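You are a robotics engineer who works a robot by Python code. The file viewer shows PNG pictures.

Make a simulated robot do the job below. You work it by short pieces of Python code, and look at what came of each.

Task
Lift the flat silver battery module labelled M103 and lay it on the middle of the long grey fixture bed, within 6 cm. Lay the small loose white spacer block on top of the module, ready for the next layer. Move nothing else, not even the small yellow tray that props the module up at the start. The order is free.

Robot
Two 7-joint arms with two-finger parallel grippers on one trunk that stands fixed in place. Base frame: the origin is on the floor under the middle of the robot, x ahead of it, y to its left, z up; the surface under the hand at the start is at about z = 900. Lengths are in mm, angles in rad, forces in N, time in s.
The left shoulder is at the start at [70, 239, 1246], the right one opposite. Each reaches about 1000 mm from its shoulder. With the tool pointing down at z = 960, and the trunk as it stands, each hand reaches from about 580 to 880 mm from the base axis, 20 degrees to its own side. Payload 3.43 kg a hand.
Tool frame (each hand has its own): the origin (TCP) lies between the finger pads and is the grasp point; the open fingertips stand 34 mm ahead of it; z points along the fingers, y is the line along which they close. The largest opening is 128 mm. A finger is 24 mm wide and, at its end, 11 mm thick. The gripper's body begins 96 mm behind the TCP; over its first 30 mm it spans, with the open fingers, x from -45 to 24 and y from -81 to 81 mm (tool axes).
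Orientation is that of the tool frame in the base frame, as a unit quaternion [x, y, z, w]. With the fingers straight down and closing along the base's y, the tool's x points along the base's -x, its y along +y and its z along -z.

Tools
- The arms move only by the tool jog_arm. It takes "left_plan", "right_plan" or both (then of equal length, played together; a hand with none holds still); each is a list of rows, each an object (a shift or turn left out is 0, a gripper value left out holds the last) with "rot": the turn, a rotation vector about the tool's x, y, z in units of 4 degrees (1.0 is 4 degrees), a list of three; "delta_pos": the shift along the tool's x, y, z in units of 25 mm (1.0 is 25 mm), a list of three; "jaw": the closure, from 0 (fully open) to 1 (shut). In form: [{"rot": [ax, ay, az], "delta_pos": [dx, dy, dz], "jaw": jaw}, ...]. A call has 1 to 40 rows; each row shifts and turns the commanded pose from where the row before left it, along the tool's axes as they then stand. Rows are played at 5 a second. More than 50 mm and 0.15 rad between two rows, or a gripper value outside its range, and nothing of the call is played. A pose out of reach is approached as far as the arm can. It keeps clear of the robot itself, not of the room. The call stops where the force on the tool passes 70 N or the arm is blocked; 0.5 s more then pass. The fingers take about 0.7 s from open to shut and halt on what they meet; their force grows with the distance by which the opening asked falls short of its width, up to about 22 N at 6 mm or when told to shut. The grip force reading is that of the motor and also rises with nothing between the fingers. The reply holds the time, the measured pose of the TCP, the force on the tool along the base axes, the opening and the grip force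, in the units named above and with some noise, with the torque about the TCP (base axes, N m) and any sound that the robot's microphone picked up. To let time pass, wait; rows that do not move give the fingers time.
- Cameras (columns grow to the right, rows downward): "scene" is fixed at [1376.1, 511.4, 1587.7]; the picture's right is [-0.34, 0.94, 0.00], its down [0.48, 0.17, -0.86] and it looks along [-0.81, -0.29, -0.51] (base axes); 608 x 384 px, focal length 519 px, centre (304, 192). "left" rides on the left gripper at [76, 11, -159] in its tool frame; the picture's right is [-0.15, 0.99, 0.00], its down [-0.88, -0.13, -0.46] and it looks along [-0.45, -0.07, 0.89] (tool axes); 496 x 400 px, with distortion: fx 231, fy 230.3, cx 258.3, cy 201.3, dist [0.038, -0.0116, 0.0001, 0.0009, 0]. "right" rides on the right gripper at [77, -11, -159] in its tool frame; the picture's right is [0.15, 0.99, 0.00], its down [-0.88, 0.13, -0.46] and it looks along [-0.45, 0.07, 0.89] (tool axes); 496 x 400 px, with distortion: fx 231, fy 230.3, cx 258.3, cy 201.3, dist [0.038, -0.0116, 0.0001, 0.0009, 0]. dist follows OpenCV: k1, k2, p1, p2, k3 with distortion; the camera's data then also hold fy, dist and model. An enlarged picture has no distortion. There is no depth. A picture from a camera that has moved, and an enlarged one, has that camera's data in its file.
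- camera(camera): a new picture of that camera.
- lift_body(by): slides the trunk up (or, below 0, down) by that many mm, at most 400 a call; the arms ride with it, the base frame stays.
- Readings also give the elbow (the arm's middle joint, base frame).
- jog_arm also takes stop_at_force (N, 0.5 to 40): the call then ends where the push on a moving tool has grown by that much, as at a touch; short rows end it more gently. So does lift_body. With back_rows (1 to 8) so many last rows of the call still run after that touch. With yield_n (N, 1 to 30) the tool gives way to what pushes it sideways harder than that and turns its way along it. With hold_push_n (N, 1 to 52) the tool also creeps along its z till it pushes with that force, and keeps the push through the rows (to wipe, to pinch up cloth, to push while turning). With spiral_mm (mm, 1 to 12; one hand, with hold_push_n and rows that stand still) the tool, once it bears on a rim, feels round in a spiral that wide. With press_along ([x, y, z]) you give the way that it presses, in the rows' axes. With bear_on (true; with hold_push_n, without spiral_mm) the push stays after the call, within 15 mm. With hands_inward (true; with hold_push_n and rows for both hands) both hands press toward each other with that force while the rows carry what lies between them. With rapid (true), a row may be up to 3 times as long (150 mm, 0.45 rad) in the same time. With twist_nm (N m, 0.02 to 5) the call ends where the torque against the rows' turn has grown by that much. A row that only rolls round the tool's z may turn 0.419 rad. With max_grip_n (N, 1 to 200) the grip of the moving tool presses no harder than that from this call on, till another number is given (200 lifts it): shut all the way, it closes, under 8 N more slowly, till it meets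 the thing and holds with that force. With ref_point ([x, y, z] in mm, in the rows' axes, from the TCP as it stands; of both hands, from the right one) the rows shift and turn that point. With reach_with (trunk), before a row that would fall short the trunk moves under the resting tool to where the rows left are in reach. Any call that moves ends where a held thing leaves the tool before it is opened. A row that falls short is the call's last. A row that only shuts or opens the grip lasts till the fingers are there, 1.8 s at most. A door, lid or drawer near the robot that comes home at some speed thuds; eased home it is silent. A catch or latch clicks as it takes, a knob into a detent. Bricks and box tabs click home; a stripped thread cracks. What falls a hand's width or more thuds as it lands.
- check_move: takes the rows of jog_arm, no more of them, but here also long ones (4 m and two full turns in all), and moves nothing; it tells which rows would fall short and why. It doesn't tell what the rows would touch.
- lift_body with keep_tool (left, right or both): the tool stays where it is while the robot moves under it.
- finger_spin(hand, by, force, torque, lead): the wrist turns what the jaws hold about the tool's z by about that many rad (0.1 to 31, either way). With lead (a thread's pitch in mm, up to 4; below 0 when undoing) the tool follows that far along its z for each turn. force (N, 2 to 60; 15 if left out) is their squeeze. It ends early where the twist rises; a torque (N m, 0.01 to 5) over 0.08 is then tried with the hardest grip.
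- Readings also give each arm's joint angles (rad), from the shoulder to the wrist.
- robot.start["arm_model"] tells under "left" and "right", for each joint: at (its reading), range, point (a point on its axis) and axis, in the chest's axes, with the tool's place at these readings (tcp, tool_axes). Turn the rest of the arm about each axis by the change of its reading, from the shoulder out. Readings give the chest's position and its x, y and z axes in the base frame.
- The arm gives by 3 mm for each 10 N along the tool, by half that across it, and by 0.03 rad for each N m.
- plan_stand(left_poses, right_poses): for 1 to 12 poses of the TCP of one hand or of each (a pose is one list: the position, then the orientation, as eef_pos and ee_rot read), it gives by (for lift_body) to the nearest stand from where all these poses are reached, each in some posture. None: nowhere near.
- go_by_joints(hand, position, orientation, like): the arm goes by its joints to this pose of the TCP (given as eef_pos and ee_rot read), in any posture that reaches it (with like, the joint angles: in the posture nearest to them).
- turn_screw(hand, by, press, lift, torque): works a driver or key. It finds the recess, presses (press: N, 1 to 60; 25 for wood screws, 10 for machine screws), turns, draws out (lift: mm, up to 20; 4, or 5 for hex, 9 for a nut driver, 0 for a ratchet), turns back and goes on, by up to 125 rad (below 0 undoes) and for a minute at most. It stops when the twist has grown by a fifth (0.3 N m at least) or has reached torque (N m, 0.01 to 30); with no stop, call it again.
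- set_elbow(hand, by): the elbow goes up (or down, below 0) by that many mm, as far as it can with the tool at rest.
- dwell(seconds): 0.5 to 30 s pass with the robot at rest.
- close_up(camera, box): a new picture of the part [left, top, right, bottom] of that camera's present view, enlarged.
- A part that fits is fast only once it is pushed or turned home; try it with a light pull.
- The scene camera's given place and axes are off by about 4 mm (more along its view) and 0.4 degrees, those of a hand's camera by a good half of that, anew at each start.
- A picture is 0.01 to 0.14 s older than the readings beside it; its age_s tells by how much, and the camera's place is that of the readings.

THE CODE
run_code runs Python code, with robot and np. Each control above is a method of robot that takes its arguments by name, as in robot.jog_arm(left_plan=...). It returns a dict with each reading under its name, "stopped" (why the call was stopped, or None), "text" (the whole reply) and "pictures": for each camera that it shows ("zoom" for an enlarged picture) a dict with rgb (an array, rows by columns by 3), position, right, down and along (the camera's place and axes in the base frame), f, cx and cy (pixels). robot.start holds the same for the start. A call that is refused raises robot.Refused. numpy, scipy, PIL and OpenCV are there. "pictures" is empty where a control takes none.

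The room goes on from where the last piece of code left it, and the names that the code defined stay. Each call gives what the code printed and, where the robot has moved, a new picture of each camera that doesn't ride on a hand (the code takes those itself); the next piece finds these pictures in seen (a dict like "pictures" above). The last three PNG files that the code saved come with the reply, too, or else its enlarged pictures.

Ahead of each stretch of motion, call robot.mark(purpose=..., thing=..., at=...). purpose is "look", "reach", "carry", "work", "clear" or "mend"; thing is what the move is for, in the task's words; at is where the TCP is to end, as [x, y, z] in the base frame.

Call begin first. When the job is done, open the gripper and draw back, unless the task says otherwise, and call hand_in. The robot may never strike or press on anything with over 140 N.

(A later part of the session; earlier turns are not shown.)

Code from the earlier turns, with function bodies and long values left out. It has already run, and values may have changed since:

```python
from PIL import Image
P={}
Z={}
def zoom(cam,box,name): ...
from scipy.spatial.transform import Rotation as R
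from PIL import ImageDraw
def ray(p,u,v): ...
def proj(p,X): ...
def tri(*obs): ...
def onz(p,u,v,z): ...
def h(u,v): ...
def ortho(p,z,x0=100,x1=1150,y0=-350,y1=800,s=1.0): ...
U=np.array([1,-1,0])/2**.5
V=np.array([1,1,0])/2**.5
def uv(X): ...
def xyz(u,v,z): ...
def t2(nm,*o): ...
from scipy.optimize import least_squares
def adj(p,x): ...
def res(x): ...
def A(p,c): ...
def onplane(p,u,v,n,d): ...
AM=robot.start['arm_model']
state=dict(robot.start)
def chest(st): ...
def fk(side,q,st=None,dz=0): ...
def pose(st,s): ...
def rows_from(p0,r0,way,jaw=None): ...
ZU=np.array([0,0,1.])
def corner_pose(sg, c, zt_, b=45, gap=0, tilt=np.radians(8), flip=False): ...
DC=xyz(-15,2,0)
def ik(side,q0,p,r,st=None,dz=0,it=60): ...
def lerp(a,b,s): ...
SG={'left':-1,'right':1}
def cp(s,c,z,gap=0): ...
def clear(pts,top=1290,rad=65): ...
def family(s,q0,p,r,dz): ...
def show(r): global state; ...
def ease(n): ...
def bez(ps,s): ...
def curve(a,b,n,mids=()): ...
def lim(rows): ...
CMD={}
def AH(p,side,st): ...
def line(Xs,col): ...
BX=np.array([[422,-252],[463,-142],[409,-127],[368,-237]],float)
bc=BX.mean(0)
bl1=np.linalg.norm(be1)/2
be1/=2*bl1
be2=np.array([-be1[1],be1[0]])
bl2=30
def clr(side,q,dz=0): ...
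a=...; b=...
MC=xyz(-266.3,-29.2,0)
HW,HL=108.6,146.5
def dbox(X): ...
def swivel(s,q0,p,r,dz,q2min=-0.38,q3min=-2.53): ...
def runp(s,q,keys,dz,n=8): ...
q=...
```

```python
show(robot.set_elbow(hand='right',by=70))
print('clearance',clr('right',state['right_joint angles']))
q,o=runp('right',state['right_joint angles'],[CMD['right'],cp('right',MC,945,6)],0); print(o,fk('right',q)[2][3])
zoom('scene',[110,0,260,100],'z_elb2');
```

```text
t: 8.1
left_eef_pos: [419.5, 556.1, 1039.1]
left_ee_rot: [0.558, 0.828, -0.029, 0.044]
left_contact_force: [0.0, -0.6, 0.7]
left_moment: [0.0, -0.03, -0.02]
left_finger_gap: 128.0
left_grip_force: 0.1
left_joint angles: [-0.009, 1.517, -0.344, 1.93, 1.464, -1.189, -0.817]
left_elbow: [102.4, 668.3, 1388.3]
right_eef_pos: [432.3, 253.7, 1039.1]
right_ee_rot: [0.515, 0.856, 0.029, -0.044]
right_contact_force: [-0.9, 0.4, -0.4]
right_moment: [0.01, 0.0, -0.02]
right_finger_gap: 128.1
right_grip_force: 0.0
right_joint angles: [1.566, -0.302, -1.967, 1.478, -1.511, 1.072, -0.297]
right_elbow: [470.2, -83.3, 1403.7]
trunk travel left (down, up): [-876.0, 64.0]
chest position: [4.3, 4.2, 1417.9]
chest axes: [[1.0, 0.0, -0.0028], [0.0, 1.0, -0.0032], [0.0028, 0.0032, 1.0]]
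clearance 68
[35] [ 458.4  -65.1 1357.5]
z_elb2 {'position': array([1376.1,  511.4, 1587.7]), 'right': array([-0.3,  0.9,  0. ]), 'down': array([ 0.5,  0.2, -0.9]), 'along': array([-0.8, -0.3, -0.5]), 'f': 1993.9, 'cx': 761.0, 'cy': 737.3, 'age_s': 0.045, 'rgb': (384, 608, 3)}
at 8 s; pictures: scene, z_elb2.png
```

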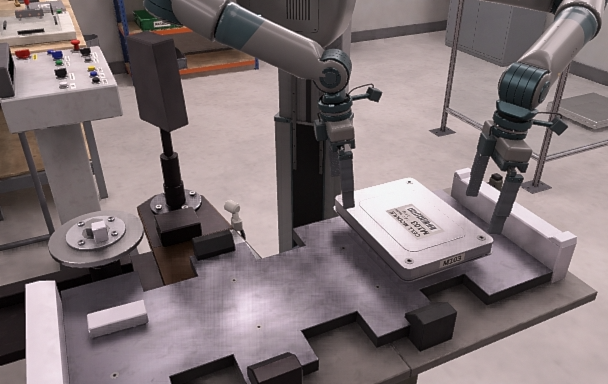

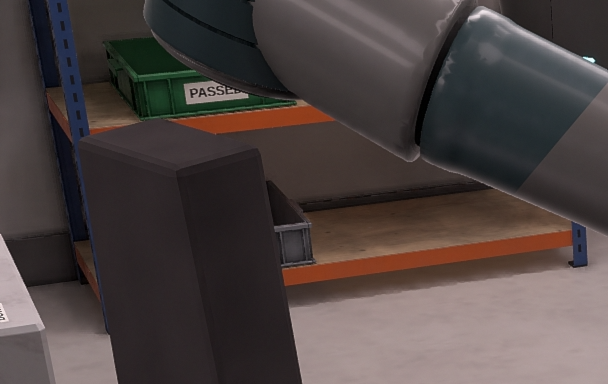

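```python
plans={}
for s in ('left','right'):
    a=CMD[s]; b=cp(s,MC,944,6); CMD[s]=b
    plans[s+'_plan']=rows_from(*a,[lerp(a,b,f) for f in ease(6)],jaw=0)
show(robot.jog_arm(**plans)); print(CMD['left'][0],CMD['right'][0],'clearance',clr('right',state['right_joint angles']))
zoom('scene',[310,150,530,295],'z_g')
zoom('right',[130,90,390,290],'z_R2')
zoom('left',[140,90,400,270],'z_L2');
```

```text
t: 9.8
left_eef_pos: [418.6, 551.5, 979.6]
left_ee_rot: [0.558, 0.828, -0.029, 0.044]
left_contact_force: [0.1, -0.1, 0.1]
left_moment: [0.03, -0.04, 0.0]
left_finger_gap: 128.0
left_grip_force: 0.1
left_joint angles: [-0.007, 1.389, -0.387, 1.864, 1.346, -1.183, -0.836]
left_elbow: [100.3, 658.4, 1330.1]
right_eef_pos: [432.2, 260.0, 980.3]
right_ee_rot: [0.515, 0.856, 0.027, -0.045]
right_contact_force: [-0.2, -0.2, 0.8]
right_moment: [0.02, -0.03, -0.02]
right_finger_gap: 128.1
right_grip_force: 0.1
right_joint angles: [1.419, -0.318, -1.99, 1.377, -1.614, 1.077, -0.333]
right_elbow: [461.6, -75.5, 1347.0]
left joints allow a turn about the tool's z of: [2.094, -4.189]
right joints allow a turn about the tool's z of: [3.316, -2.618]
trunk travel left (down, up): [-899.0, 41.0]
chest position: [5.2, 4.2, 1420.1]
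chest axes: [[1.0, 0.0, -0.003], [0.0, 1.0, -0.003], [0.003, 0.003, 1.0]]
[418.6 551.6 976.6] [431.7 261.8 976.6] clearance 23
z_g {'position': array([1376.1,  511.4, 1587.7]), 'right': array([-0.3,  0.9,  0. ]), 'down': array([ 0.5,  0.2, -0.9]), 'along': array([-0.8, -0.3, -0.5]), 'f': 1375.1, 'cx': -3.2, 'cy': 111.2, 'age_s': 0.036, 'rgb': (384, 608, 3)}
z_R2 {'position': array([ 394.9,  306.8, 1145.4]), 'right': array([0.8, 0.6, 0. ]), 'down': array([ 0.5, -0.8,  0.4]), 'along': array([ 0.2, -0.3, -0.9]), 'f': 445.5, 'cx': 245.1, 'cy': 218.5, 'age_s': 0.041, 'rgb': (394, 496, 3)}
z_L2 {'position': array([ 395.1,  642.7, 1129.7]), 'right': array([1. , 0.2, 0. ]), 'down': array([ 0.2, -0.8,  0.5]), 'along': array([ 0.1, -0.5, -0.8]), 'f': 445.7, 'cx': 226.4, 'cy': 237.6, 'age_s': 0.043, 'rgb': (394, 496, 3)}
at 10 s; pictures: scene, z_g.png, z_R2.png, z_L2.png
```

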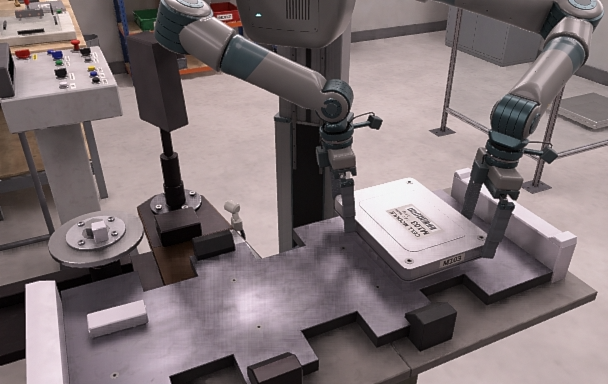

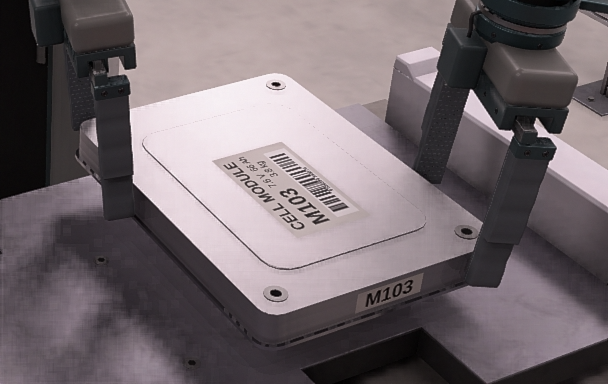

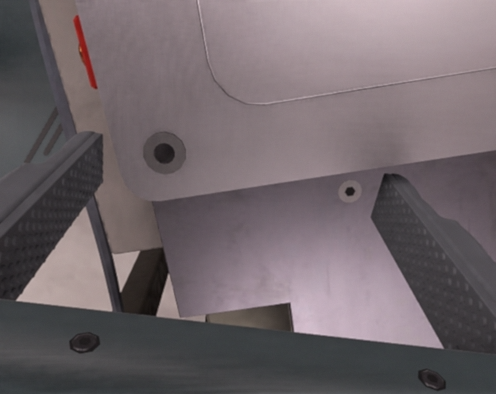

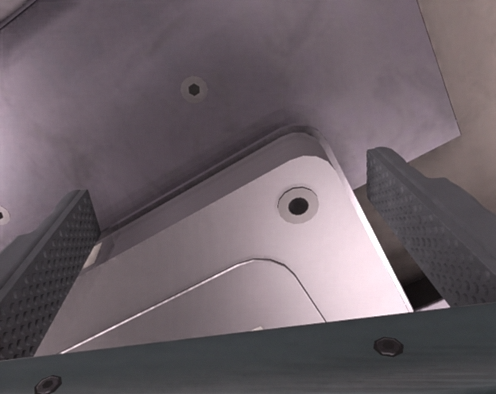

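```python
def tips(st,s):
    p,r=pose(st,s); g=st[s+'_finger_gap']/2
    return [np.array([p+r.apply([x,sg*y,34]) for x,y in ((-12,g),(12,g),(12,g+11),(-12,g+11),(-12,g))]) for sg in (1,-1)]
def overlay(p,name,polys,k=2):
    im=Image.fromarray(p['rgb']); im=im.resize((im.width*k,im.height*k),Image.LANCZOS); im=Image.fromarray((255*(np.array(im)/255)**0.6).astype(np.uint8)); d=ImageDraw.Draw(im)
    for Xs,col in polys: d.line([tuple(q*k+ (k-1)/2) for q in proj(p,Xs)],fill=col)
    im.save(name+'.png')
def rect(c,hw,hl,z): return [c+U*a*hw+V*b*hl+ZU*z for a,b in ((1,1),(1,-1),(-1,-1),(-1,1),(1,1))]
polys=[(t,(0,255,0)) for s in ('left','right') for t in tips(state,s)]+[(rect(MC,HW,HL,963),(255,255,0)),(rect(MC,HW+4,HL+4,932),(0,255,255))]
overlay(A(Z['z_g'],'s'),'ov1',polys); overlay(AH(Z['z_L2'],'left',state),'ov2',polys[:2]+polys[4:]); overlay(AH(Z['z_R2'],'right',state),'ov3',polys[2:])
for s in ('left','right'):
    for t in tips(state,s): print(s,[uv(x) for x in t[:2]])
```

```text
left [array([-330.8,  123.3,  947.1]), array([-352.8,  132.6,  944.6])]
left [array([-380.7,    5.4,  947. ]), array([-402.7,   14.7,  944.5])]
right [array([-127.5,  -67.4,  945.2]), array([-150.3,  -60.4,  947.7])]
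right [array([-165.1, -189.8,  945.2]), array([-187.9, -182.8,  947.8])]
at 10 s; pictures: ov1.png, ov2.png, ov3.png
```

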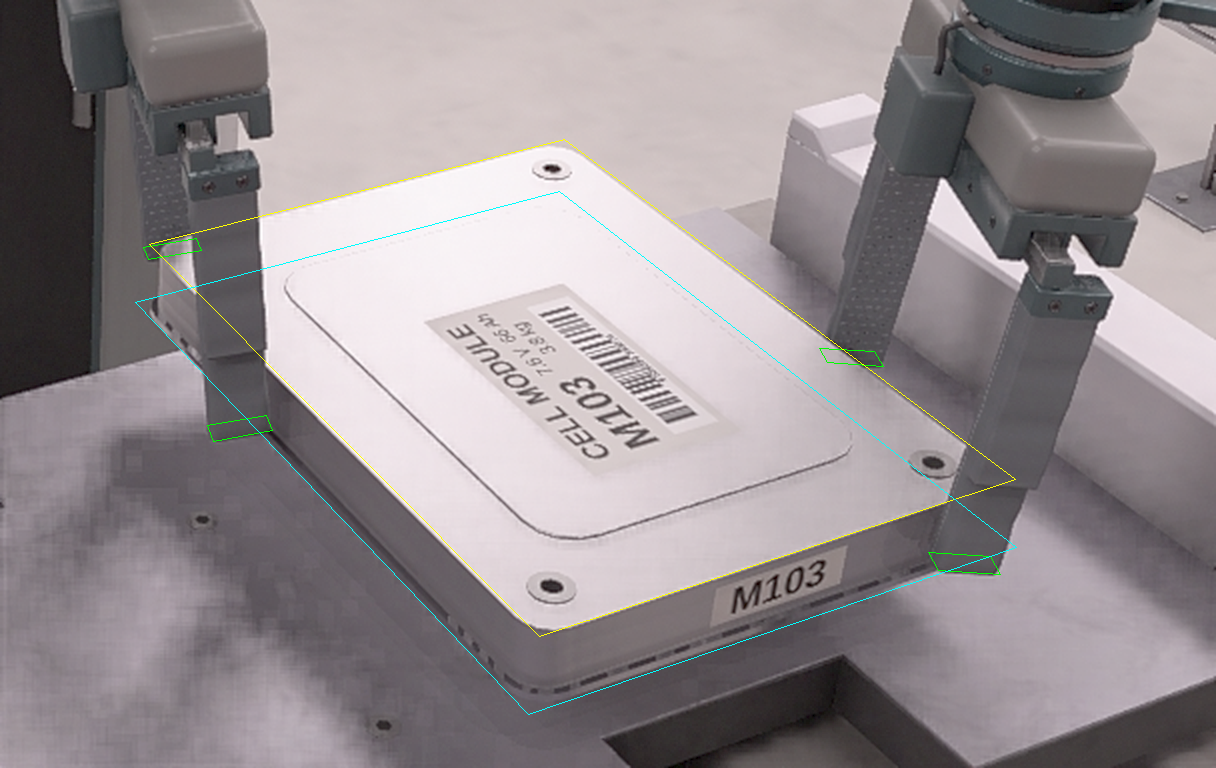

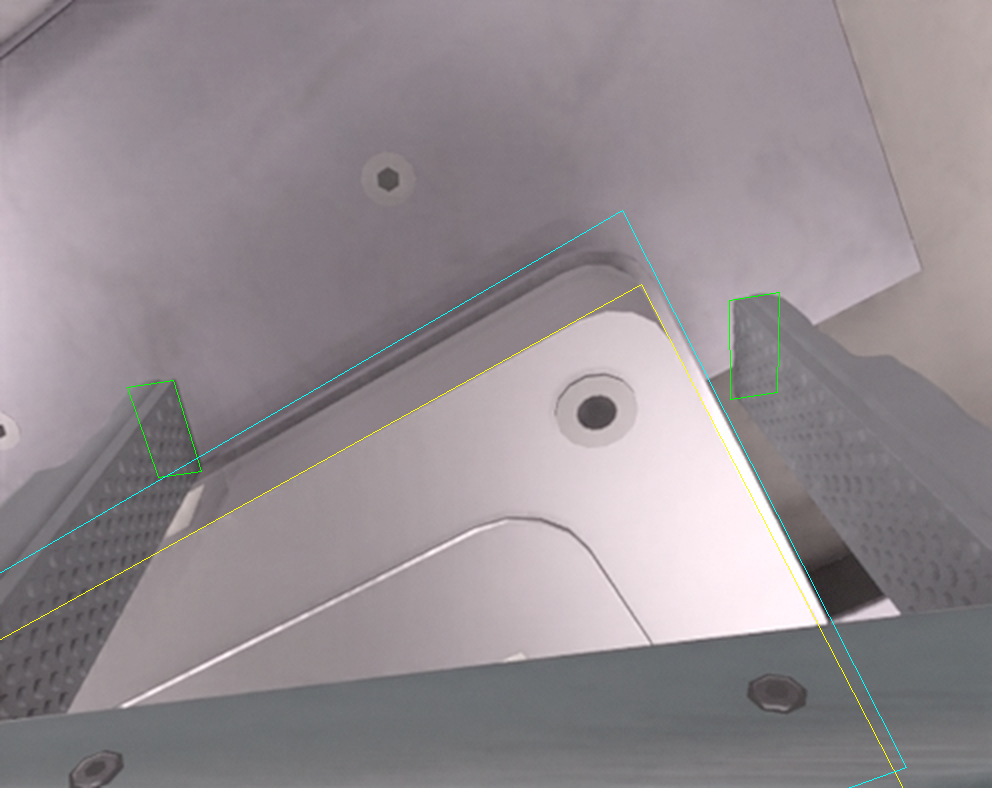

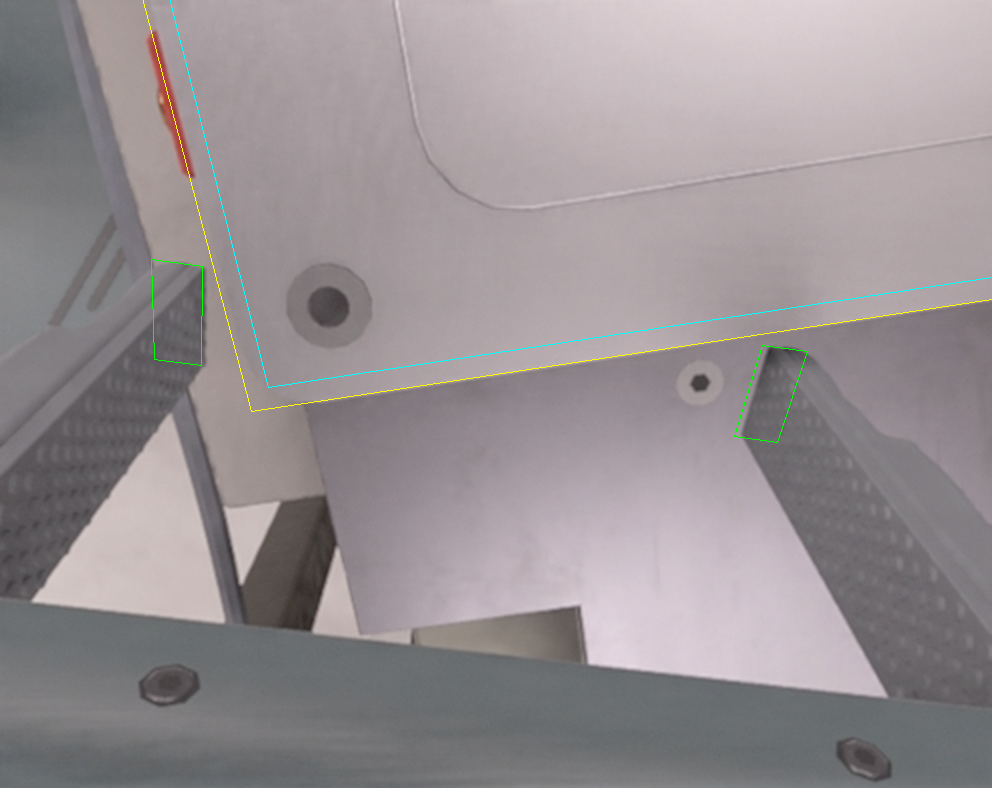

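```python
def refpt():
    pr,rr=pose(state,'right'); pl,_=pose(state,'left'); return rr.inv().apply((pl-pr)/2).tolist()
def shift_rows(s,deltas):
    r=CMD[s][1]; return [{'delta_pos':(r.inv().apply(d)/25).tolist(),'rot':[0,0,0],'jaw':0} for d in deltas]
robot.mark(purpose='reach',thing='battery module M103',at=cp('right',MC,944)[0].round().tolist())
dl=[np.array([0,0,-3.])]+[np.zeros(3)]*6
r=robot.jog_arm(left_plan=shift_rows('left',dl),right_plan=shift_rows('right',dl),hold_push_n=40,hands_inward=True,ref_point=refpt()); show(r)
for s in ('left','right'):
    for t in tips(state,s): print(s,[uv(x) for x in t[:2]])
zoom('scene',[310,150,530,295],'z_g')
zoom('right',[130,90,390,290],'z_R2')
zoom('left',[140,90,400,270],'z_L2');
```

```text
t: 11.3
left_eef_pos: [420.1, 545.9, 978.5]
left_ee_rot: [0.556, 0.831, -0.011, 0.024]
left_contact_force: [-1.8, 33.3, -2.3]
left_mean force: [-0.15, 24.37, -0.14]
left_moment: [0.97, 0.46, 0.02]
left_finger_gap: 128.1
left_grip_force: 0.2
left_joint angles: [0.037, 1.353, -0.408, 1.887, 1.269, -1.257, -0.78]
left_elbow: [103.7, 654.2, 1316.9]
right_eef_pos: [431.5, 264.8, 976.5]
right_ee_rot: [0.507, 0.861, 0.008, -0.033]
right_contact_force: [-5.5, -43.8, 8.0]
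right_mean force: [-5.94, -32.26, 6.69]
right_moment: [-0.88, 0.02, 0.75]
right_finger_gap: 128.2
right_grip_force: 0.0
right_joint angles: [1.408, -0.361, -1.995, 1.309, -1.587, 1.124, -0.38]
right_elbow: [452.3, -62.6, 1346.2]
left joints allow a turn about the tool's z of: [2.094, -4.189]
right joints allow a turn about the tool's z of: [3.316, -2.618]
trunk travel left (down, up): [-899.0, 41.0]
chest position: [2.3, 2.8, 1419.1]
chest axes: [[1.0, -0.0001, -0.0017], [0.0001, 1.0, -0.0016], [0.0017, 0.0016, 1.0]]
left [array([-327.6,  121.6,  945.7]), array([-349.8,  130.8,  944.5])]
left [array([-376.8,    3.3,  944.6]), array([-398.9,   12.5,  943.4])]
right [array([-131.4,  -65. ,  940.5]), array([-154.4,  -58.4,  942.1])]
right [array([-166.6, -188.2,  943.1]), array([-189.6, -181.6,  944.6])]
z_g {'position': array([1376.1,  511.4, 1587.7]), 'right': array([-0.3,  0.9,  0. ]), 'down': array([ 0.5,  0.2, -0.9]), 'along': array([-0.8, -0.3, -0.5]), 'f': 1375.1, 'cx': -3.2, 'cy': 111.2, 'age_s': 0.027, 'rgb': (384, 608, 3)}
z_R2 {'position': array([ 392. ,  319.3, 1139.8]), 'right': array([ 0.8,  0.6, -0. ]), 'down': array([ 0.6, -0.7,  0.4]), 'along': array([ 0.2, -0.3, -0.9]), 'f': 445.5, 'cx': 245.1, 'cy': 218.5, 'age_s': 0.032, 'rgb': (394, 496, 3)}
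z_L2 {'position': array([ 396.7,  628.1, 1133.7]), 'right': array([1. , 0.2, 0. ]), 'down': array([ 0.2, -0.8,  0.5]), 'along': array([ 0.1, -0.5, -0.9]), 'f': 445.7, 'cx': 226.4, 'cy': 237.6, 'age_s': 0.034, 'rgb': (394, 496, 3)}
at 11 s; pictures: scene, z_g.png, z_R2.png, z_L2.png
```

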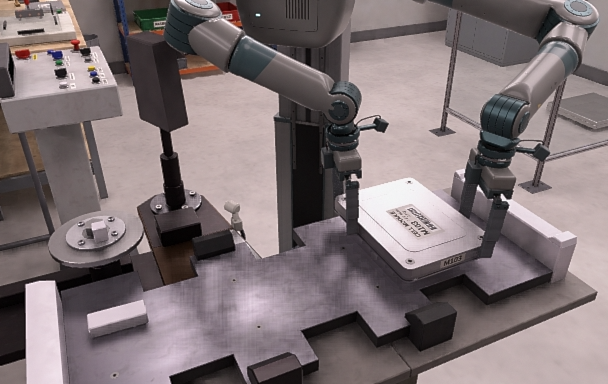

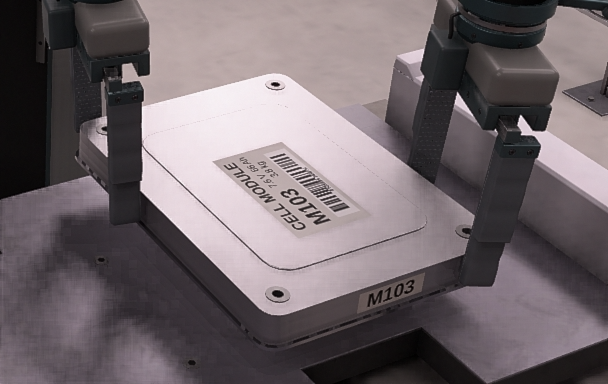

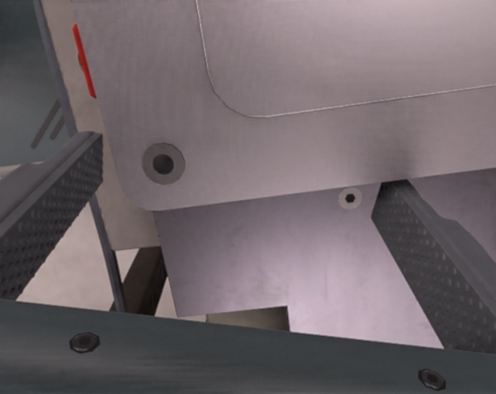

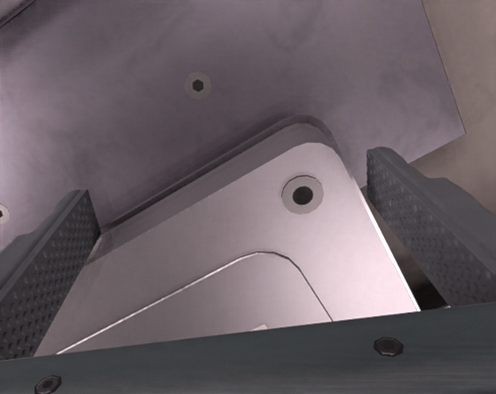

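```python
a=pose(state,'right'); D=xyz(-20,2,0); dD=D-MC
for pre in (False,True):
  for lift in (25,40):
    q=np.array(state['right_joint angles'])
    if pre: q=swivel('right',q,*a,0,q2min=-0.395)
    e0=fk('right',q)[2][3]
    keys=[a,(a[0]+ZU*lift,a[1])]+[(a[0]+ZU*lift+dD*f,a[1]) for f in (.25,.5,.75,1)]
    q,o=runp('right',q,keys,0); e1=fk('right',q)[2][3]
    q=swivel('right',q,*keys[-1],0); e2=fk('right',q)[2][3]
    q,o2=runp('right',q,[keys[-1],(a[0]+dD-ZU*30,a[1])],0)
    print(pre,lift,e0,o,e1,e2,o2)
```

```text
False 25 [ 450.8  -59.8 1343.8] [23, 24, 15, 8, 8] [ 487.9 -176.9 1355.1] [ 475.4 -106.4 1447.4] [50]
False 40 [ 450.8  -59.8 1343.8] [24, 32, 23, 18, 18] [ 489.7 -180.2 1364.4] [ 474.4 -106.8 1461.1] [51]
True 25 [ 448.9  -49.4 1362.1] [45, 44, 32, 23, 19] [ 488.9 -170.9 1369.4] [ 475.  -105.4 1448.1] [51]
True 40 [ 448.9  -49.4 1362.1] [46, 52, 41, 33, 29] [ 490.5 -174.2 1379.2] [ 474.  -105.8 1461.8] [51]
at 11 s; pictures: none, as the robot has not moved
```

```python
robot.mark(purpose='carry',thing='battery module M103',at=(pose(state,'right')[0]+dD-ZU*30).round().tolist())
show(robot.set_elbow(hand='right',by=25)); print('clearance',clr('right',state['right_joint angles']))
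```

```text
t: 12.2
left_eef_pos: [420.1, 546.1, 978.5]
left_ee_rot: [0.556, 0.831, -0.011, 0.023]
left_contact_force: [-2.3, 34.2, -1.0]
left_moment: [0.98, 0.48, 0.08]
left_finger_gap: 128.1
left_grip_force: 0.3
left_joint angles: [0.037, 1.356, -0.407, 1.89, 1.269, -1.258, -0.775]
left_elbow: [103.7, 654.2, 1316.9]
right_eef_pos: [431.9, 265.2, 976.5]
right_ee_rot: [0.506, 0.862, 0.008, -0.032]
right_contact_force: [-5.8, -42.5, 7.1]
right_moment: [-0.86, 0.08, 0.77]
right_finger_gap: 128.2
right_grip_force: 0.1
right_joint angles: [1.478, -0.393, -2.079, 1.309, -1.487, 1.04, -0.386]
right_elbow: [450.9, -50.0, 1366.6]
trunk travel left (down, up): [-899.0, 41.0]
chest position: [2.5, 1.9, 1419.1]
chest axes: [[1.0, 0.0, -0.0018], [0.0, 1.0, -0.0019], [0.0018, 0.0019, 1.0]]
clearance 49
at 12 s; pictures: scene
```

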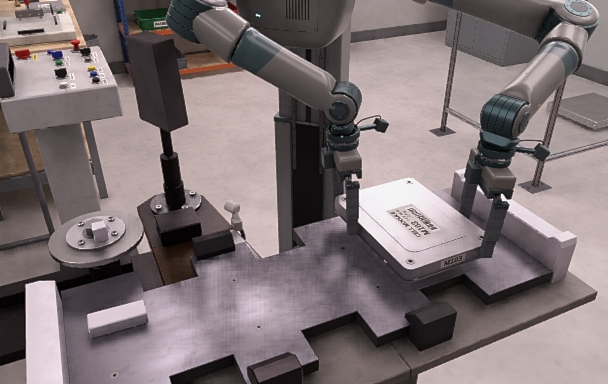

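```python
G0={s:pose(state,s) for s in ('left','right')}
dl=[ZU*d for d in (2,4,5,4,3,0,0)]
r=robot.jog_arm(left_plan=shift_rows('left',dl),right_plan=shift_rows('right',dl),hold_push_n=42,hands_inward=True,ref_point=refpt()); show(r)
zoom('scene',[310,150,530,295],'z_g3')
zoom('right',[130,90,390,290],'z_R3')
zoom('left',[140,90,400,270],'z_L3');
```

```text
t: 13.9
left_eef_pos: [419.5, 548.0, 986.6]
left_ee_rot: [0.553, 0.833, -0.004, 0.019]
left_contact_force: [3.0, 40.4, -20.7]
left_mean force: [1.5, 40.62, -20.47]
left_moment: [1.48, 0.33, 0.26]
left_finger_gap: 128.1
left_grip_force: 0.1
left_joint angles: [0.033, 1.382, -0.401, 1.932, 1.262, -1.265, -0.728]
left_elbow: [102.3, 655.2, 1329.7]
right_eef_pos: [434.8, 266.8, 985.0]
right_ee_rot: [0.506, 0.862, 0.009, -0.025]
right_contact_force: [-2.1, -40.7, -16.0]
right_mean force: [-2.42, -40.87, -16.23]
right_moment: [-0.81, -0.5, 0.82]
right_finger_gap: 128.2
right_grip_force: 0.4
right_joint angles: [1.506, -0.391, -2.073, 1.342, -1.494, 1.042, -0.356]
right_elbow: [451.1, -49.8, 1376.4]
left joints allow a turn about the tool's z of: [2.094, -4.189]
right joints allow a turn about the tool's z of: [3.316, -2.618]
trunk travel left (down, up): [-899.0, 41.0]
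chest position: [7.4, 7.5, 1417.7]
chest axes: [[1.0, 0.0, -0.0056], [0.0, 1.0, -0.0056], [0.0056, 0.0056, 1.0]]
z_g3 {'position': array([1376.1,  511.4, 1587.7]), 'right': array([-0.3,  0.9,  0. ]), 'down': array([ 0.5,  0.2, -0.9]), 'along': array([-0.8, -0.3, -0.5]), 'f': 1375.1, 'cx': -3.2, 'cy': 111.2, 'age_s': 0.02, 'rgb': (384, 608, 3)}
z_R3 {'position': array([ 394.3,  322.3, 1148.1]), 'right': array([ 0.8,  0.6, -0. ]), 'down': array([ 0.6, -0.7,  0.4]), 'along': array([ 0.2, -0.3, -0.9]), 'f': 445.5, 'cx': 245.1, 'cy': 218.5, 'age_s': 0.025, 'rgb': (394, 496, 3)}
z_L3 {'position': array([ 396.3,  625.8, 1143.7]), 'right': array([1. , 0.3, 0. ]), 'down': array([ 0.2, -0.8,  0.5]), 'along': array([ 0.1, -0.5, -0.9]), 'f': 445.7, 'cx': 226.4, 'cy': 237.6, 'age_s': 0.027, 'rgb': (394, 496, 3)}
at 14 s; pictures: scene, z_g3.png, z_R3.png, z_L3.png
```

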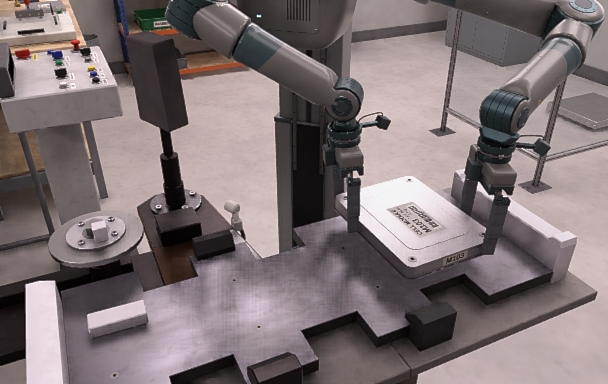

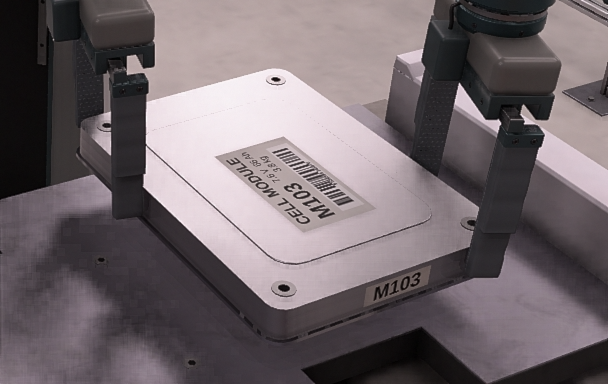

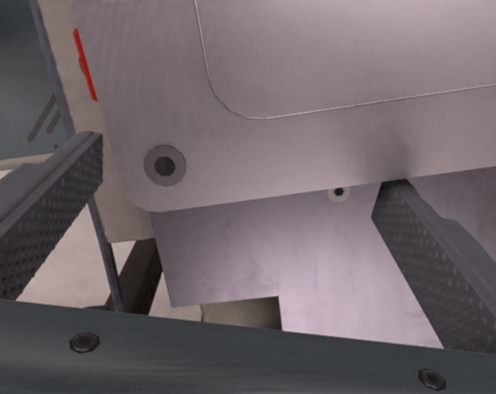

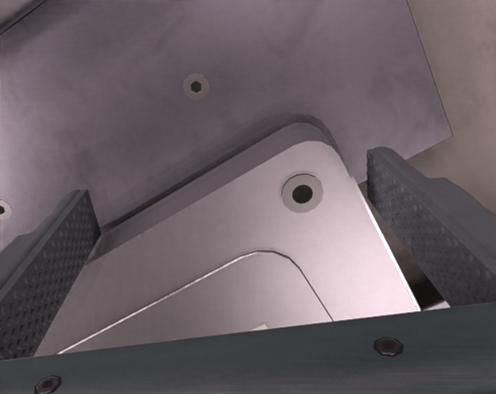

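```python
pg=A(Z['z_g3'],'s')
hs=[onz(pg,*q,971.5) for q in [(106,126),(275,79),(469,224),(284,288)]]; cen=np.mean(hs,0); print([uv(x) for x in hs],uv(cen))
TARGET=xyz(-19,2,0)
dD=TARGET-cen; dD[2]=0; print(dD)
n=14; a=(np.zeros(3),R.identity()); b=(dD+ZU*30,R.identity())
way=[p for p,_ in curve(a,b,n,[ZU*45,dD*0.3+ZU*35])]
dl=list(np.diff(np.array([np.zeros(3)]+way),axis=0)); print(np.round(way).tolist())
plans=dict(left_plan=shift_rows('left',dl),right_plan=shift_rows('right',dl))
c=robot.check_move(**plans); print(c['text'])
if 'every row is in reach' in c['text']:
    r=robot.jog_arm(**plans,hold_push_n=42,hands_inward=True,ref_point=refpt()); show(r)
    print('clearance',clr('right',state['right_joint angles']))
    zoom('scene',[150,150,430,350],'z_g4')
    zoom('right',[130,90,390,290],'z_R4')
    zoom('left',[140,90,400,270],'z_L4');
```

```text
[array([-172.1, -146.1,  971.5]), array([-349.2, -151.8,  971.5]), array([-352.9,   97.4,  971.5]), array([-179.6,  101.9,  971.5])] [-263.4  -24.6  971.5]
[ 191.7 -154.     0. ]
[[0.0, -0.0, 4.0], [3.0, -2.0, 14.0], [12.0, -10.0, 25.0], [28.0, -22.0, 31.0], [47.0, -37.0, 34.0], [67.0, -54.0, 35.0], [89.0, -72.0, 34.0], [111.0, -89.0, 34.0], [132.0, -106.0, 33.0], [151.0, -121.0, 32.0], [167.0, -135.0, 31.0], [180.0, -145.0, 30.0], [189.0, -152.0, 30.0], [192.0, -154.0, 30.0]]
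every row is in reach
t: 17.3
left_eef_pos: [610.5, 362.7, 1023.2]
left_ee_rot: [0.559, 0.828, -0.028, 0.043]
left_contact_force: [-0.1, 0.0, 1.2]
left_moment: [0.02, 0.03, -0.01]
left_finger_gap: 128.0
left_grip_force: 0.1
left_joint angles: [0.71, 0.775, -0.641, 1.665, 1.061, -1.744, -0.642]
left_elbow: [297.1, 526.2, 1192.4]
right_eef_pos: [622.8, 142.6, 1023.7]
right_ee_rot: [0.516, 0.855, 0.027, -0.045]
right_contact_force: [-0.1, 0.1, -0.5]
right_moment: [0.01, 0.02, -0.01]
right_finger_gap: 128.1
right_grip_force: 0.1
right_joint angles: [1.515, -0.099, -1.965, 1.14, -1.374, 1.121, -0.862]
right_elbow: [493.3, -168.3, 1381.6]
left joints allow a turn about the tool's z of: [2.443, -3.84]
right joints allow a turn about the tool's z of: [4.189, -2.094]
trunk travel left (down, up): [-899.0, 41.0]
chest position: [5.5, 3.0, 1417.8]
chest axes: [[1.0, 0.0, -0.0043], [0.0, 1.0, -0.002], [0.0043, 0.002, 1.0]]
clearance 33
z_g4 {'position': array([1376.1,  511.4, 1587.7]), 'right': array([-0.3,  0.9,  0. ]), 'down': array([ 0.5,  0.2, -0.9]), 'along': array([-0.8, -0.3, -0.5]), 'f': 997.0, 'cx': 330.9, 'cy': 80.6, 'age_s': 0.037, 'rgb': (384, 608, 3)}
z_R4 {'position': array([ 585.1,  190.5, 1190.1]), 'right': array([0.8, 0.6, 0. ]), 'down': array([ 0.5, -0.8,  0.4]), 'along': array([ 0.2, -0.3, -0.9]), 'f': 445.5, 'cx': 245.1, 'cy': 218.5, 'age_s': 0.042, 'rgb': (394, 496, 3)}
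z_L4 {'position': array([ 587.7,  451. , 1173.9]), 'right': array([1. , 0.2, 0. ]), 'down': array([ 0.2, -0.8,  0.5]), 'along': array([ 0.1, -0.5, -0.8]), 'f': 445.7, 'cx': 226.4, 'cy': 237.6, 'age_s': 0.044, 'rgb': (394, 496, 3)}
at 17 s; pictures: scene, z_g4.png, z_R4.png, z_L4.png
```

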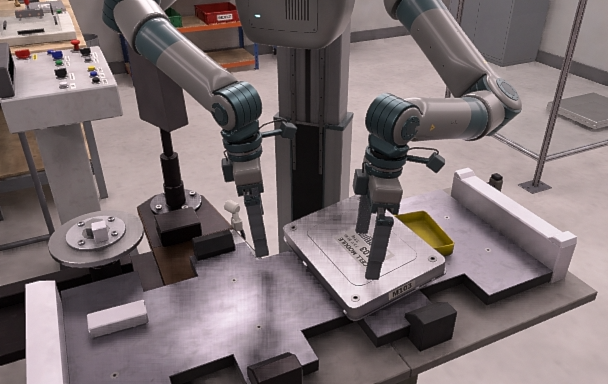

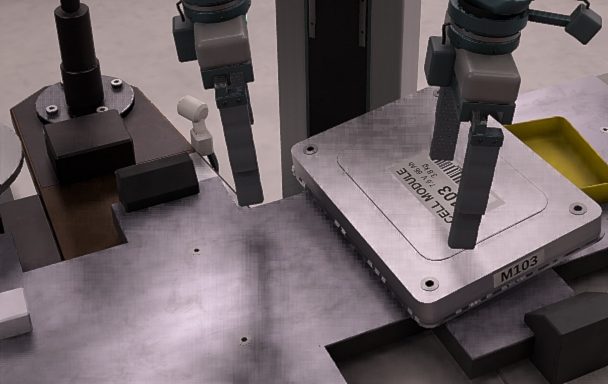

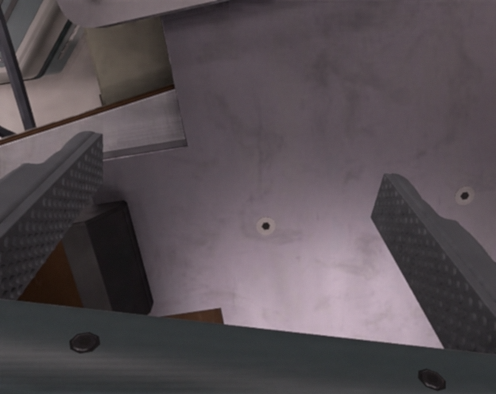

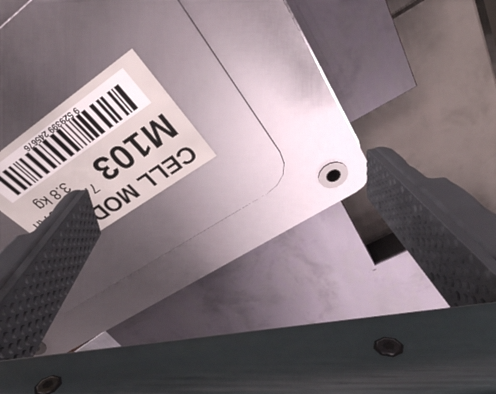

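```python
print(r['stopped'])
zoom('scene',[270,180,470,330],'z_m5')
for s in ('left','right'):
    P[s+'5']=robot.camera(camera=s)['pictures'][s]
    im=Image.fromarray(P[s+'5']['rgb']); im.resize((992,800),Image.LANCZOS).save(s+'5.png')
```

```text
None
z_m5 {'position': array([1376.1,  511.4, 1587.7]), 'right': array([-0.3,  0.9,  0. ]), 'down': array([ 0.5,  0.2, -0.9]), 'along': array([-0.8, -0.3, -0.5]), 'f': 1329.3, 'cx': 135.0, 'cy': 30.7, 'age_s': 0.037, 'rgb': (384, 608, 3)}
at 17 s; pictures: z_m5.png, left5.png, right5.png
```

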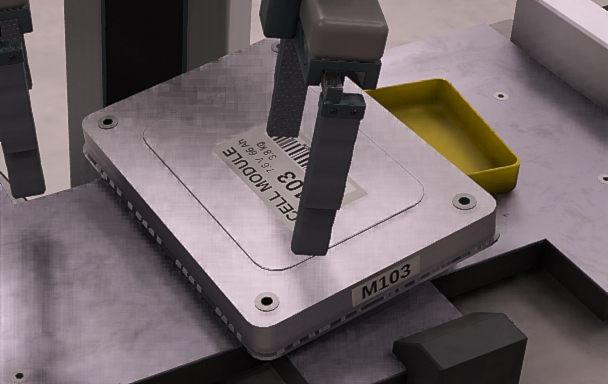

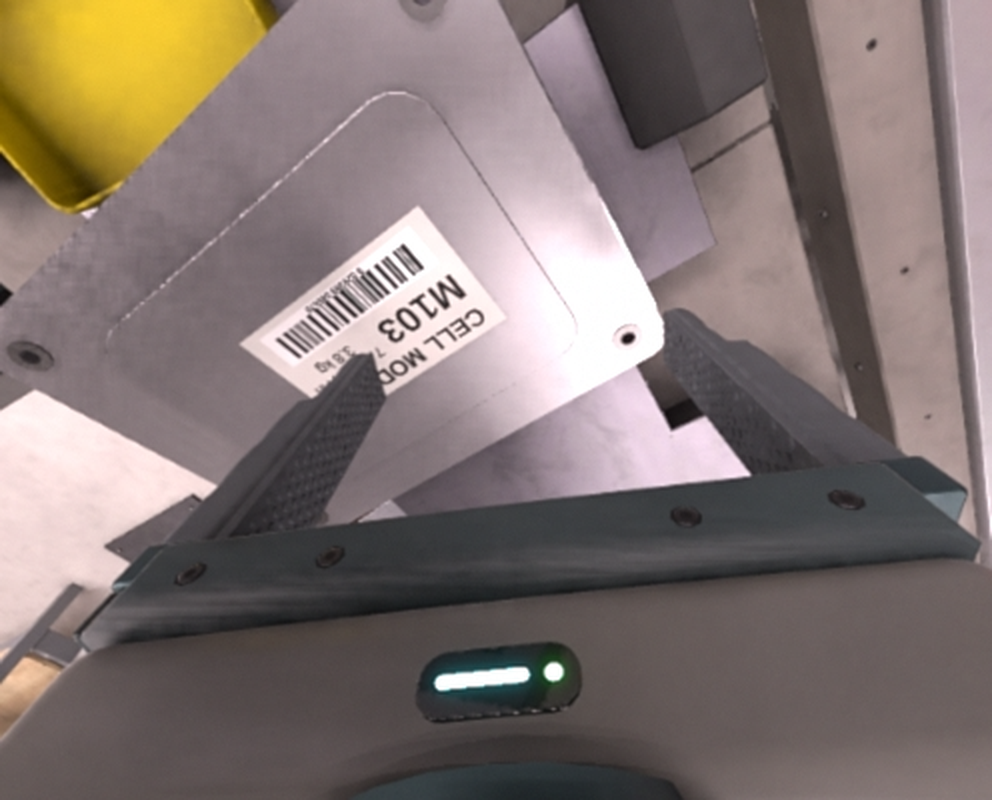

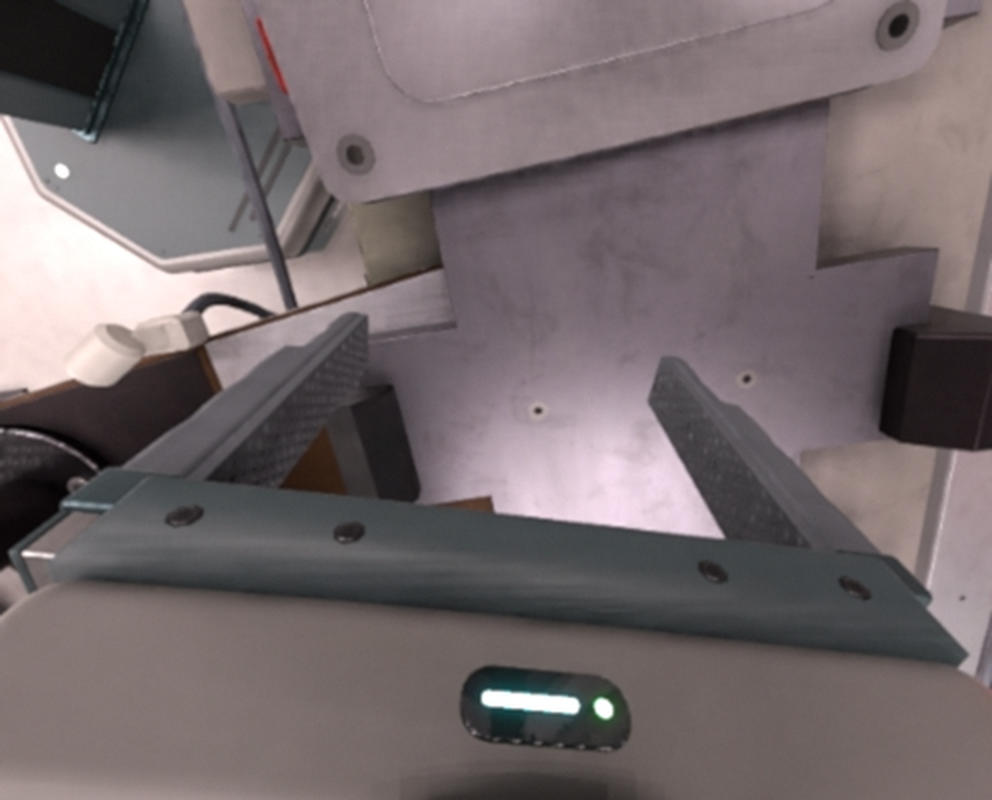

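```python
zoom('left',[0,0,250,200],'z_L5')
zoom('right',[130,0,496,130],'z_R5')
zoom('scene',[385,195,470,275],'z_t5');
```

```text
z_L5 {'position': array([ 587.7,  451. , 1173.9]), 'right': array([1. , 0.2, 0. ]), 'down': array([ 0.2, -0.8,  0.5]), 'along': array([ 0.1, -0.5, -0.8]), 'f': 463.7, 'cx': 508.4, 'cy': 396.8, 'age_s': 0.044, 'rgb': (394, 496, 3)}
z_R5 {'position': array([ 585.1,  190.5, 1190.1]), 'right': array([0.8, 0.6, 0. ]), 'down': array([ 0.5, -0.8,  0.4]), 'along': array([ 0.2, -0.3, -0.9]), 'f': 320.6, 'cx': 175.9, 'cy': 279.3, 'age_s': 0.042, 'rgb': (394, 496, 3)}
z_t5 {'position': array([1376.1,  511.4, 1587.7]), 'right': array([-0.3,  0.9,  0. ]), 'down': array([ 0.5,  0.2, -0.9]), 'along': array([-0.8, -0.3, -0.5]), 'f': 2492.4, 'cx': -288.8, 'cy': -14.4, 'age_s': 0.037, 'rgb': (384, 608, 3)}
at 17 s; pictures: z_L5.png, z_R5.png, z_t5.png
```

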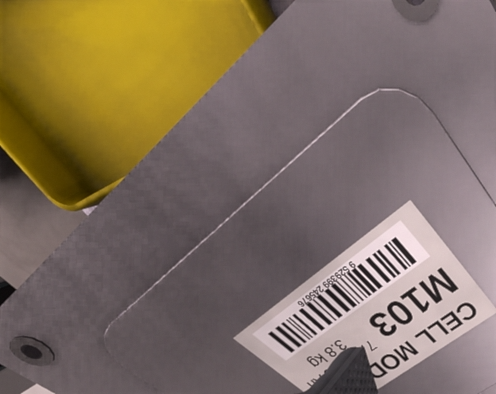

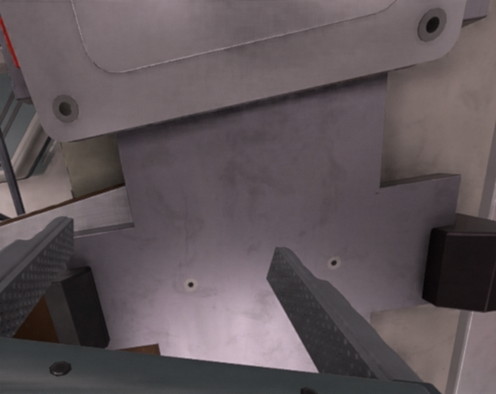

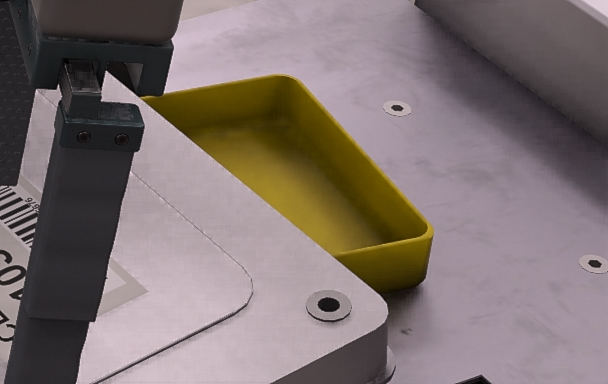

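```python
HM={'A':(87.6,-125.3),'B':(-87.6,-125.3),'C':(-87.6,125.3),'D':(87.6,125.3)}
RB=R.from_matrix(np.stack([U,V,ZU],1))
def fitmod(ob,x0):
    def f(x):
        Rm=RB*R.from_rotvec(x[3:]); c=xyz(*x[:3])
        return np.concatenate([proj(p,c+Rm.apply([*HM[n],0]))[0]-[u,v] for n,p,u,v in ob])
    s=least_squares(f,x0); print('centre uvz',s.x[:3],'rot deg (u,v,z)',np.degrees(s.x[3:]),'res',np.round(s.fun,1))
    return xyz(*s.x[:3]),RB*R.from_rotvec(s.x[3:])
m5=A(Z['z_m5'],'s');t5=A(Z['z_t5'],'s');L5=AH(Z['z_L5'],'left',state);R5=AH(Z['z_R5'],'right',state);L4=AH(Z['z_L4'],'left',state)
Mc,Mr=fitmod([('A',m5,107,121),('D',m5,266,301),('C',t5,328.5,305),('B',L5,31,351),('D',L4,333.5,176),('A',R5,65,108),('D',R5,432,24)],[-130,-10,950,0,0.15,0])
for n in 'ABCD': print(n,uv(Mc+Mr.apply([*HM[n],0])), 'bottom corner',uv(Mc+Mr.apply([np.sign(HM[n][0])*111.5,np.sign(HM[n][1])*151.5,-35])))
print('tray rim',[uv(onz(t5,*q,929)) for q in [(285,74),(435,230),(150,97),(335,255)]], uv(onz(t5,422,287,899)))
print('tray rim L',[uv(onz(L5,*q,929)) for q in [(0,145),(72,212),(122,180),(272,12)]])
```

```text
centre uvz [-130.1  -12.1  950.2] rot deg (u,v,z) [0.  7.7 2.7] res [ 0.6  0.3  1.5 -1.7  0.3  0.1 -1.  -1.1  0.5 -0.7 -0.2  3.  -0.3  1.7]
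A [ -37.4 -133.1  938. ] bottom corner [ -17.2 -158.2  900.1]
B [-210.8 -141.5  961.4] bottom corner [-237.9 -168.9  929.8]
C [-222.8  108.8  962.3] bottom corner [-252.3  133.8  930.9]
D [-49.3 117.2 939. ] bottom corner [-31.6 144.4 901.2]
tray rim [array([-343.6,  -78.5,  929. ]), array([-327.3,   53. ,  929. ]), array([-273.4,  -89.5,  929. ]), array([-276.4,   49. ,  929. ])] [-324.8   54.   899. ]
tray rim L [array([-282.1,  -88. ,  929. ]), array([-247.9,  -88. ,  929. ]), array([-244.1,  -54.2,  929. ]), array([-251.4,   54. ,  929. ])]
at 17 s; pictures: none, as the robot has not moved
```

```python
st0={'chest position':[7.4,7.5,1417.7],'chest axes':[[1,0,-0.0056],[0,1,-0.0056],[0.0056,0.0056,1]]}
q0={'left':np.array([0.033,1.382,-0.401,1.932,1.262,-1.265,-0.728]),'right':np.array([1.506,-0.391,-2.073,1.342,-1.494,1.042,-0.356])}
def lagsim(q0,way,st,tau=0.25):
    out={}
    for s in q0:
        p0,r0,_,_=fk(s,q0[s],st); q=q0[s].copy(); qa=q.copy(); W=np.array([np.zeros(3)]+list(way)); tr=[]
        for k in range(2*len(way)+6):
            d=np.array([np.interp((k+1)/2,np.arange(len(W)),W[:,i]) for i in range(3)])
            q,e=ik(s,q,p0+d,r0,st); qa=qa+(q-qa)*(1-np.exp(-0.1/tau))
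            p,r_,pts,_=fk(s,qa,st); tr.append(np.r_[p-p0,np.degrees((r_*r0.inv()).as_rotvec())])
        out[s]=np.array(tr); print(s,np.round(q,2).tolist(),pts[3])
    return out
o=lagsim(q0,way,st0); print((o['left']-o['right'])[::2])
```

```text
left [0.7, 0.78, -0.63, 1.64, 1.01, -1.77, -0.67] [ 297.2  533.3 1191.2]
right [1.54, -0.06, -2.02, 1.19, -1.38, 1.11, -0.87] [ 497.6 -177.5 1389. ]
[[ 0.   0.   0.  -0.  -0.   0. ]
 [ 0.   0.   0.  -0.  -0.   0. ]
 [ 0.  -0.   0.  -0.  -0.   0. ]
 [-0.1  0.  -0.1 -0.   0.   0. ]
 [-0.5  0.3 -0.5 -0.   0.   0.1]
 [-1.   0.7 -1.1 -0.   0.   0.1]
 [-1.3  0.9 -1.7 -0.1  0.   0.2]
 [-1.4  1.  -2.  -0.1  0.   0.2]
 [-1.2  0.9 -2.2 -0.1  0.   0.2]
 [-1.   0.7 -2.  -0.1  0.   0.2]
 [-0.7  0.5 -1.8 -0.1  0.   0.2]
 [-0.5  0.3 -1.4 -0.1  0.   0.1]
 [-0.3  0.2 -1.  -0.1  0.   0.1]
 [-0.2  0.1 -0.6 -0.1  0.   0.1]
 [-0.1  0.  -0.4 -0.   0.   0. ]
 [-0.   0.  -0.2 -0.   0.   0. ]
 [-0.   0.  -0.1 -0.   0.   0. ]]
at 17 s; pictures: none, as the robot has not moved
```

```python
def grip(s,c,rm,gap=0,b=87,depth=22,tilt=np.radians(9),up=0):
    # c, rm: centre of the module's top and its axes (u, v, up)
    sg=SG[s]; u_,v_,z_=rm.as_matrix().T
    a=(128**2-b**2)**.5; pdir=sg*v_; qdir=-sg*u_
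    cor=c-pdir*151.5-qdir*111.5; n=(b*pdir+a*qdir)/128
    mid=cor+pdir*a/2+qdir*b/2-gap*(pdir+qdir)-z_*(depth-up)
    z=-z_*np.cos(tilt)+n*np.sin(tilt); xin=n*np.cos(tilt)+z_*np.sin(tilt)
    x=xin*sg; return mid-34*z-12*xin,R.from_matrix(np.stack([x,np.cross(z,x),z],1))
Mt=Mc-Mr.apply([0,0,1.0])
TGT=xyz(-20,3,934)
def ikl(side,q0,p,r,it=80):
    q=np.array(q0,float); lo,hi=np.array(AM[side]['range']).T; lo=lo+0.01; hi=hi-0.01
    for _ in range(it):
        t,rt,pts,axs=fk(side,q); e=np.r_[(p-t)/300,(r*rt.inv()).as_rotvec()]
        if np.linalg.norm(e)<1e-5: break
        J=np.vstack([np.cross(axs,t-pts).T/300,axs.T]); dq=J.T@np.linalg.solve(J@J.T+1e-4*np.eye(6),e)
        bad=(q+dq<lo)|(q+dq>hi)
        if bad.any():
            J[:,bad&((q<=lo+1e-6)|(q>=hi-1e-6))]=0; dq=J.T@np.linalg.solve(J@J.T+1e-4*np.eye(6),e)
        q=np.clip(q+dq*min(1,0.2/np.abs(dq).max()),lo,hi)
    return q,np.linalg.norm(e)
def runl(s,q,keys,n=10):
    for a,b in zip(keys,keys[1:]):
        cs=[]
        for f in np.linspace(0,1,n+1)[1:]:
            q,e=ikl(s,q,*lerp(a,b,f)); cs.append(clr(s,q))
        print('  ',s,b[0],'clr',min(cs),'elbow',fk(s,q)[2][3],np.round(q,2).tolist(),round(e,3))
    return q
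for s in ('right','left'):
    a=pose(state,s); keys=[a,grip(s,Mt,Mr,8,up=45),grip(s,Mt,Mr,6),grip(s,Mt+ZU*6+U*45,Mr),grip(s,TGT+ZU*6,RB),grip(s,TGT,RB)]
    qs=[np.array(state[s+'_joint angles'])]
    if s=='right': qs+=[swivel(s,qs[0],*a,0,q3min=m) for m in (-2.3,-2.5)]
    for q in qs:
        print(fk(s,q)[2][3]); runl(s,q,keys)
```

```text
[ 492.8 -166.4 1381.7]
   right [516.5 167.6 991.1] clr 18 elbow [ 494.6 -192.2 1364. ] [1.48, -0.04, -2.01, 1.45, -1.46, 0.89, -0.21] 0.0
   right [512.1 174.6 946.8] clr -8 elbow [ 487.5 -178.3 1332.4] [1.4, -0.07, -2.04, 1.38, -1.5, 0.85, -0.23] 0.0
   right [543.5 151.2 953.6] clr -7 elbow [ 490.4 -197.8 1334.7] [1.41, -0.03, -2.02, 1.34, -1.45, 0.88, -0.34] 0.0
   right [593.3 117.2 949.7] clr -3 elbow [ 492.6 -197.1 1347.2] [1.44, -0.03, -2.07, 1.27, -1.5, 0.91, -0.31] 0.0
   right [593.3 117.2 943.7] clr 2 elbow [ 491.7 -195.8 1342.9] [1.43, -0.03, -2.08, 1.26, -1.5, 0.9, -0.32] 0.0
[ 485.  -125.7 1435.4]
   right [516.5 167.6 991.1] clr 83 elbow [ 483.5 -125.  1455.2] [1.72, -0.22, -2.4, 1.45, -0.96, 0.54, -0.41] 0.0
   right [512.1 174.6 946.8] clr 66 elbow [ 481.2 -111.2 1417.9] [1.63, -0.25, -2.44, 1.38, -0.98, 0.51, -0.42] 0.0
   right [543.5 151.2 953.6] clr 57 elbow [ 488.8 -139.1 1413.5] [1.62, -0.18, -2.4, 1.34, -0.96, 0.57, -0.51] 0.0
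   right [593.3 117.2 949.7] clr 58 elbow [ 487.2 -132.7 1422.5] [1.64, -0.2, -2.48, 1.27, -0.99, 0.59, -0.47] 0.0
   right [593.3 117.2 943.7] clr 60 elbow [ 487.  -131.8 1417.2] [1.63, -0.21, -2.49, 1.26, -1.0, 0.59, -0.47] 0.0
[ 474.1  -96.9 1461.7]
   right [516.5 167.6 991.1] clr 112 elbow [ 467.7  -87.6 1483.2] [1.8, -0.32, -2.55, 1.45, -0.59, 0.42, -0.66] 0.0
   right [512.1 174.6 946.8] clr 90 elbow [ 471.4  -84.5 1438.1] [1.69, -0.33, -2.56, 1.38, -0.71, 0.42, -0.59] 0.0
   right [543.5 151.2 953.6] clr 80 elbow [ 481.4 -113.  1434.5] [1.68, -0.25, -2.53, 1.34, -0.71, 0.49, -0.66] 0.0
   right [593.3 117.2 949.7] clr 77 elbow [ 483.1 -118.6 1432.6] [1.67, -0.24, -2.56, 1.27, -0.87, 0.54, -0.53] 0.0
   right [593.3 117.2 943.7] clr 71 elbow [ 483.3 -118.6 1426.7] [1.66, -0.24, -2.56, 1.26, -0.88, 0.54, -0.53] 0.0
[ 299.1  525.9 1192.5]
   left [ 553.6  469.5 1015.7] clr 487 elbow [ 249.8  581.2 1227.5] [0.65, 0.96, -0.64, 1.6, 1.19, -1.74, -1.09] 0.0
   left [549.4 470.8 970.8] clr 507 elbow [ 242.8  575.6 1211.8] [0.6, 0.94, -0.66, 1.56, 1.15, -1.65, -1.12] 0.0
   left [581.6 430.6 976. ] clr 494 elbow [ 278.6  547.3 1200.9] [0.68, 0.85, -0.69, 1.51, 1.11, -1.7, -1.08] 0.0
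   left [643.7 395.5 949.7] clr 478 elbow [ 312.8  508.5 1185.4] [0.73, 0.72, -0.7, 1.32, 1.09, -1.57, -1.22] 0.0
   left [643.7 395.5 943.7] clr 478 elbow [ 312.5  507.  1183.4] [0.73, 0.72, -0.7, 1.31, 1.08, -1.56, -1.23] 0.0
at 17 s; pictures: none, as the robot has not moved
```

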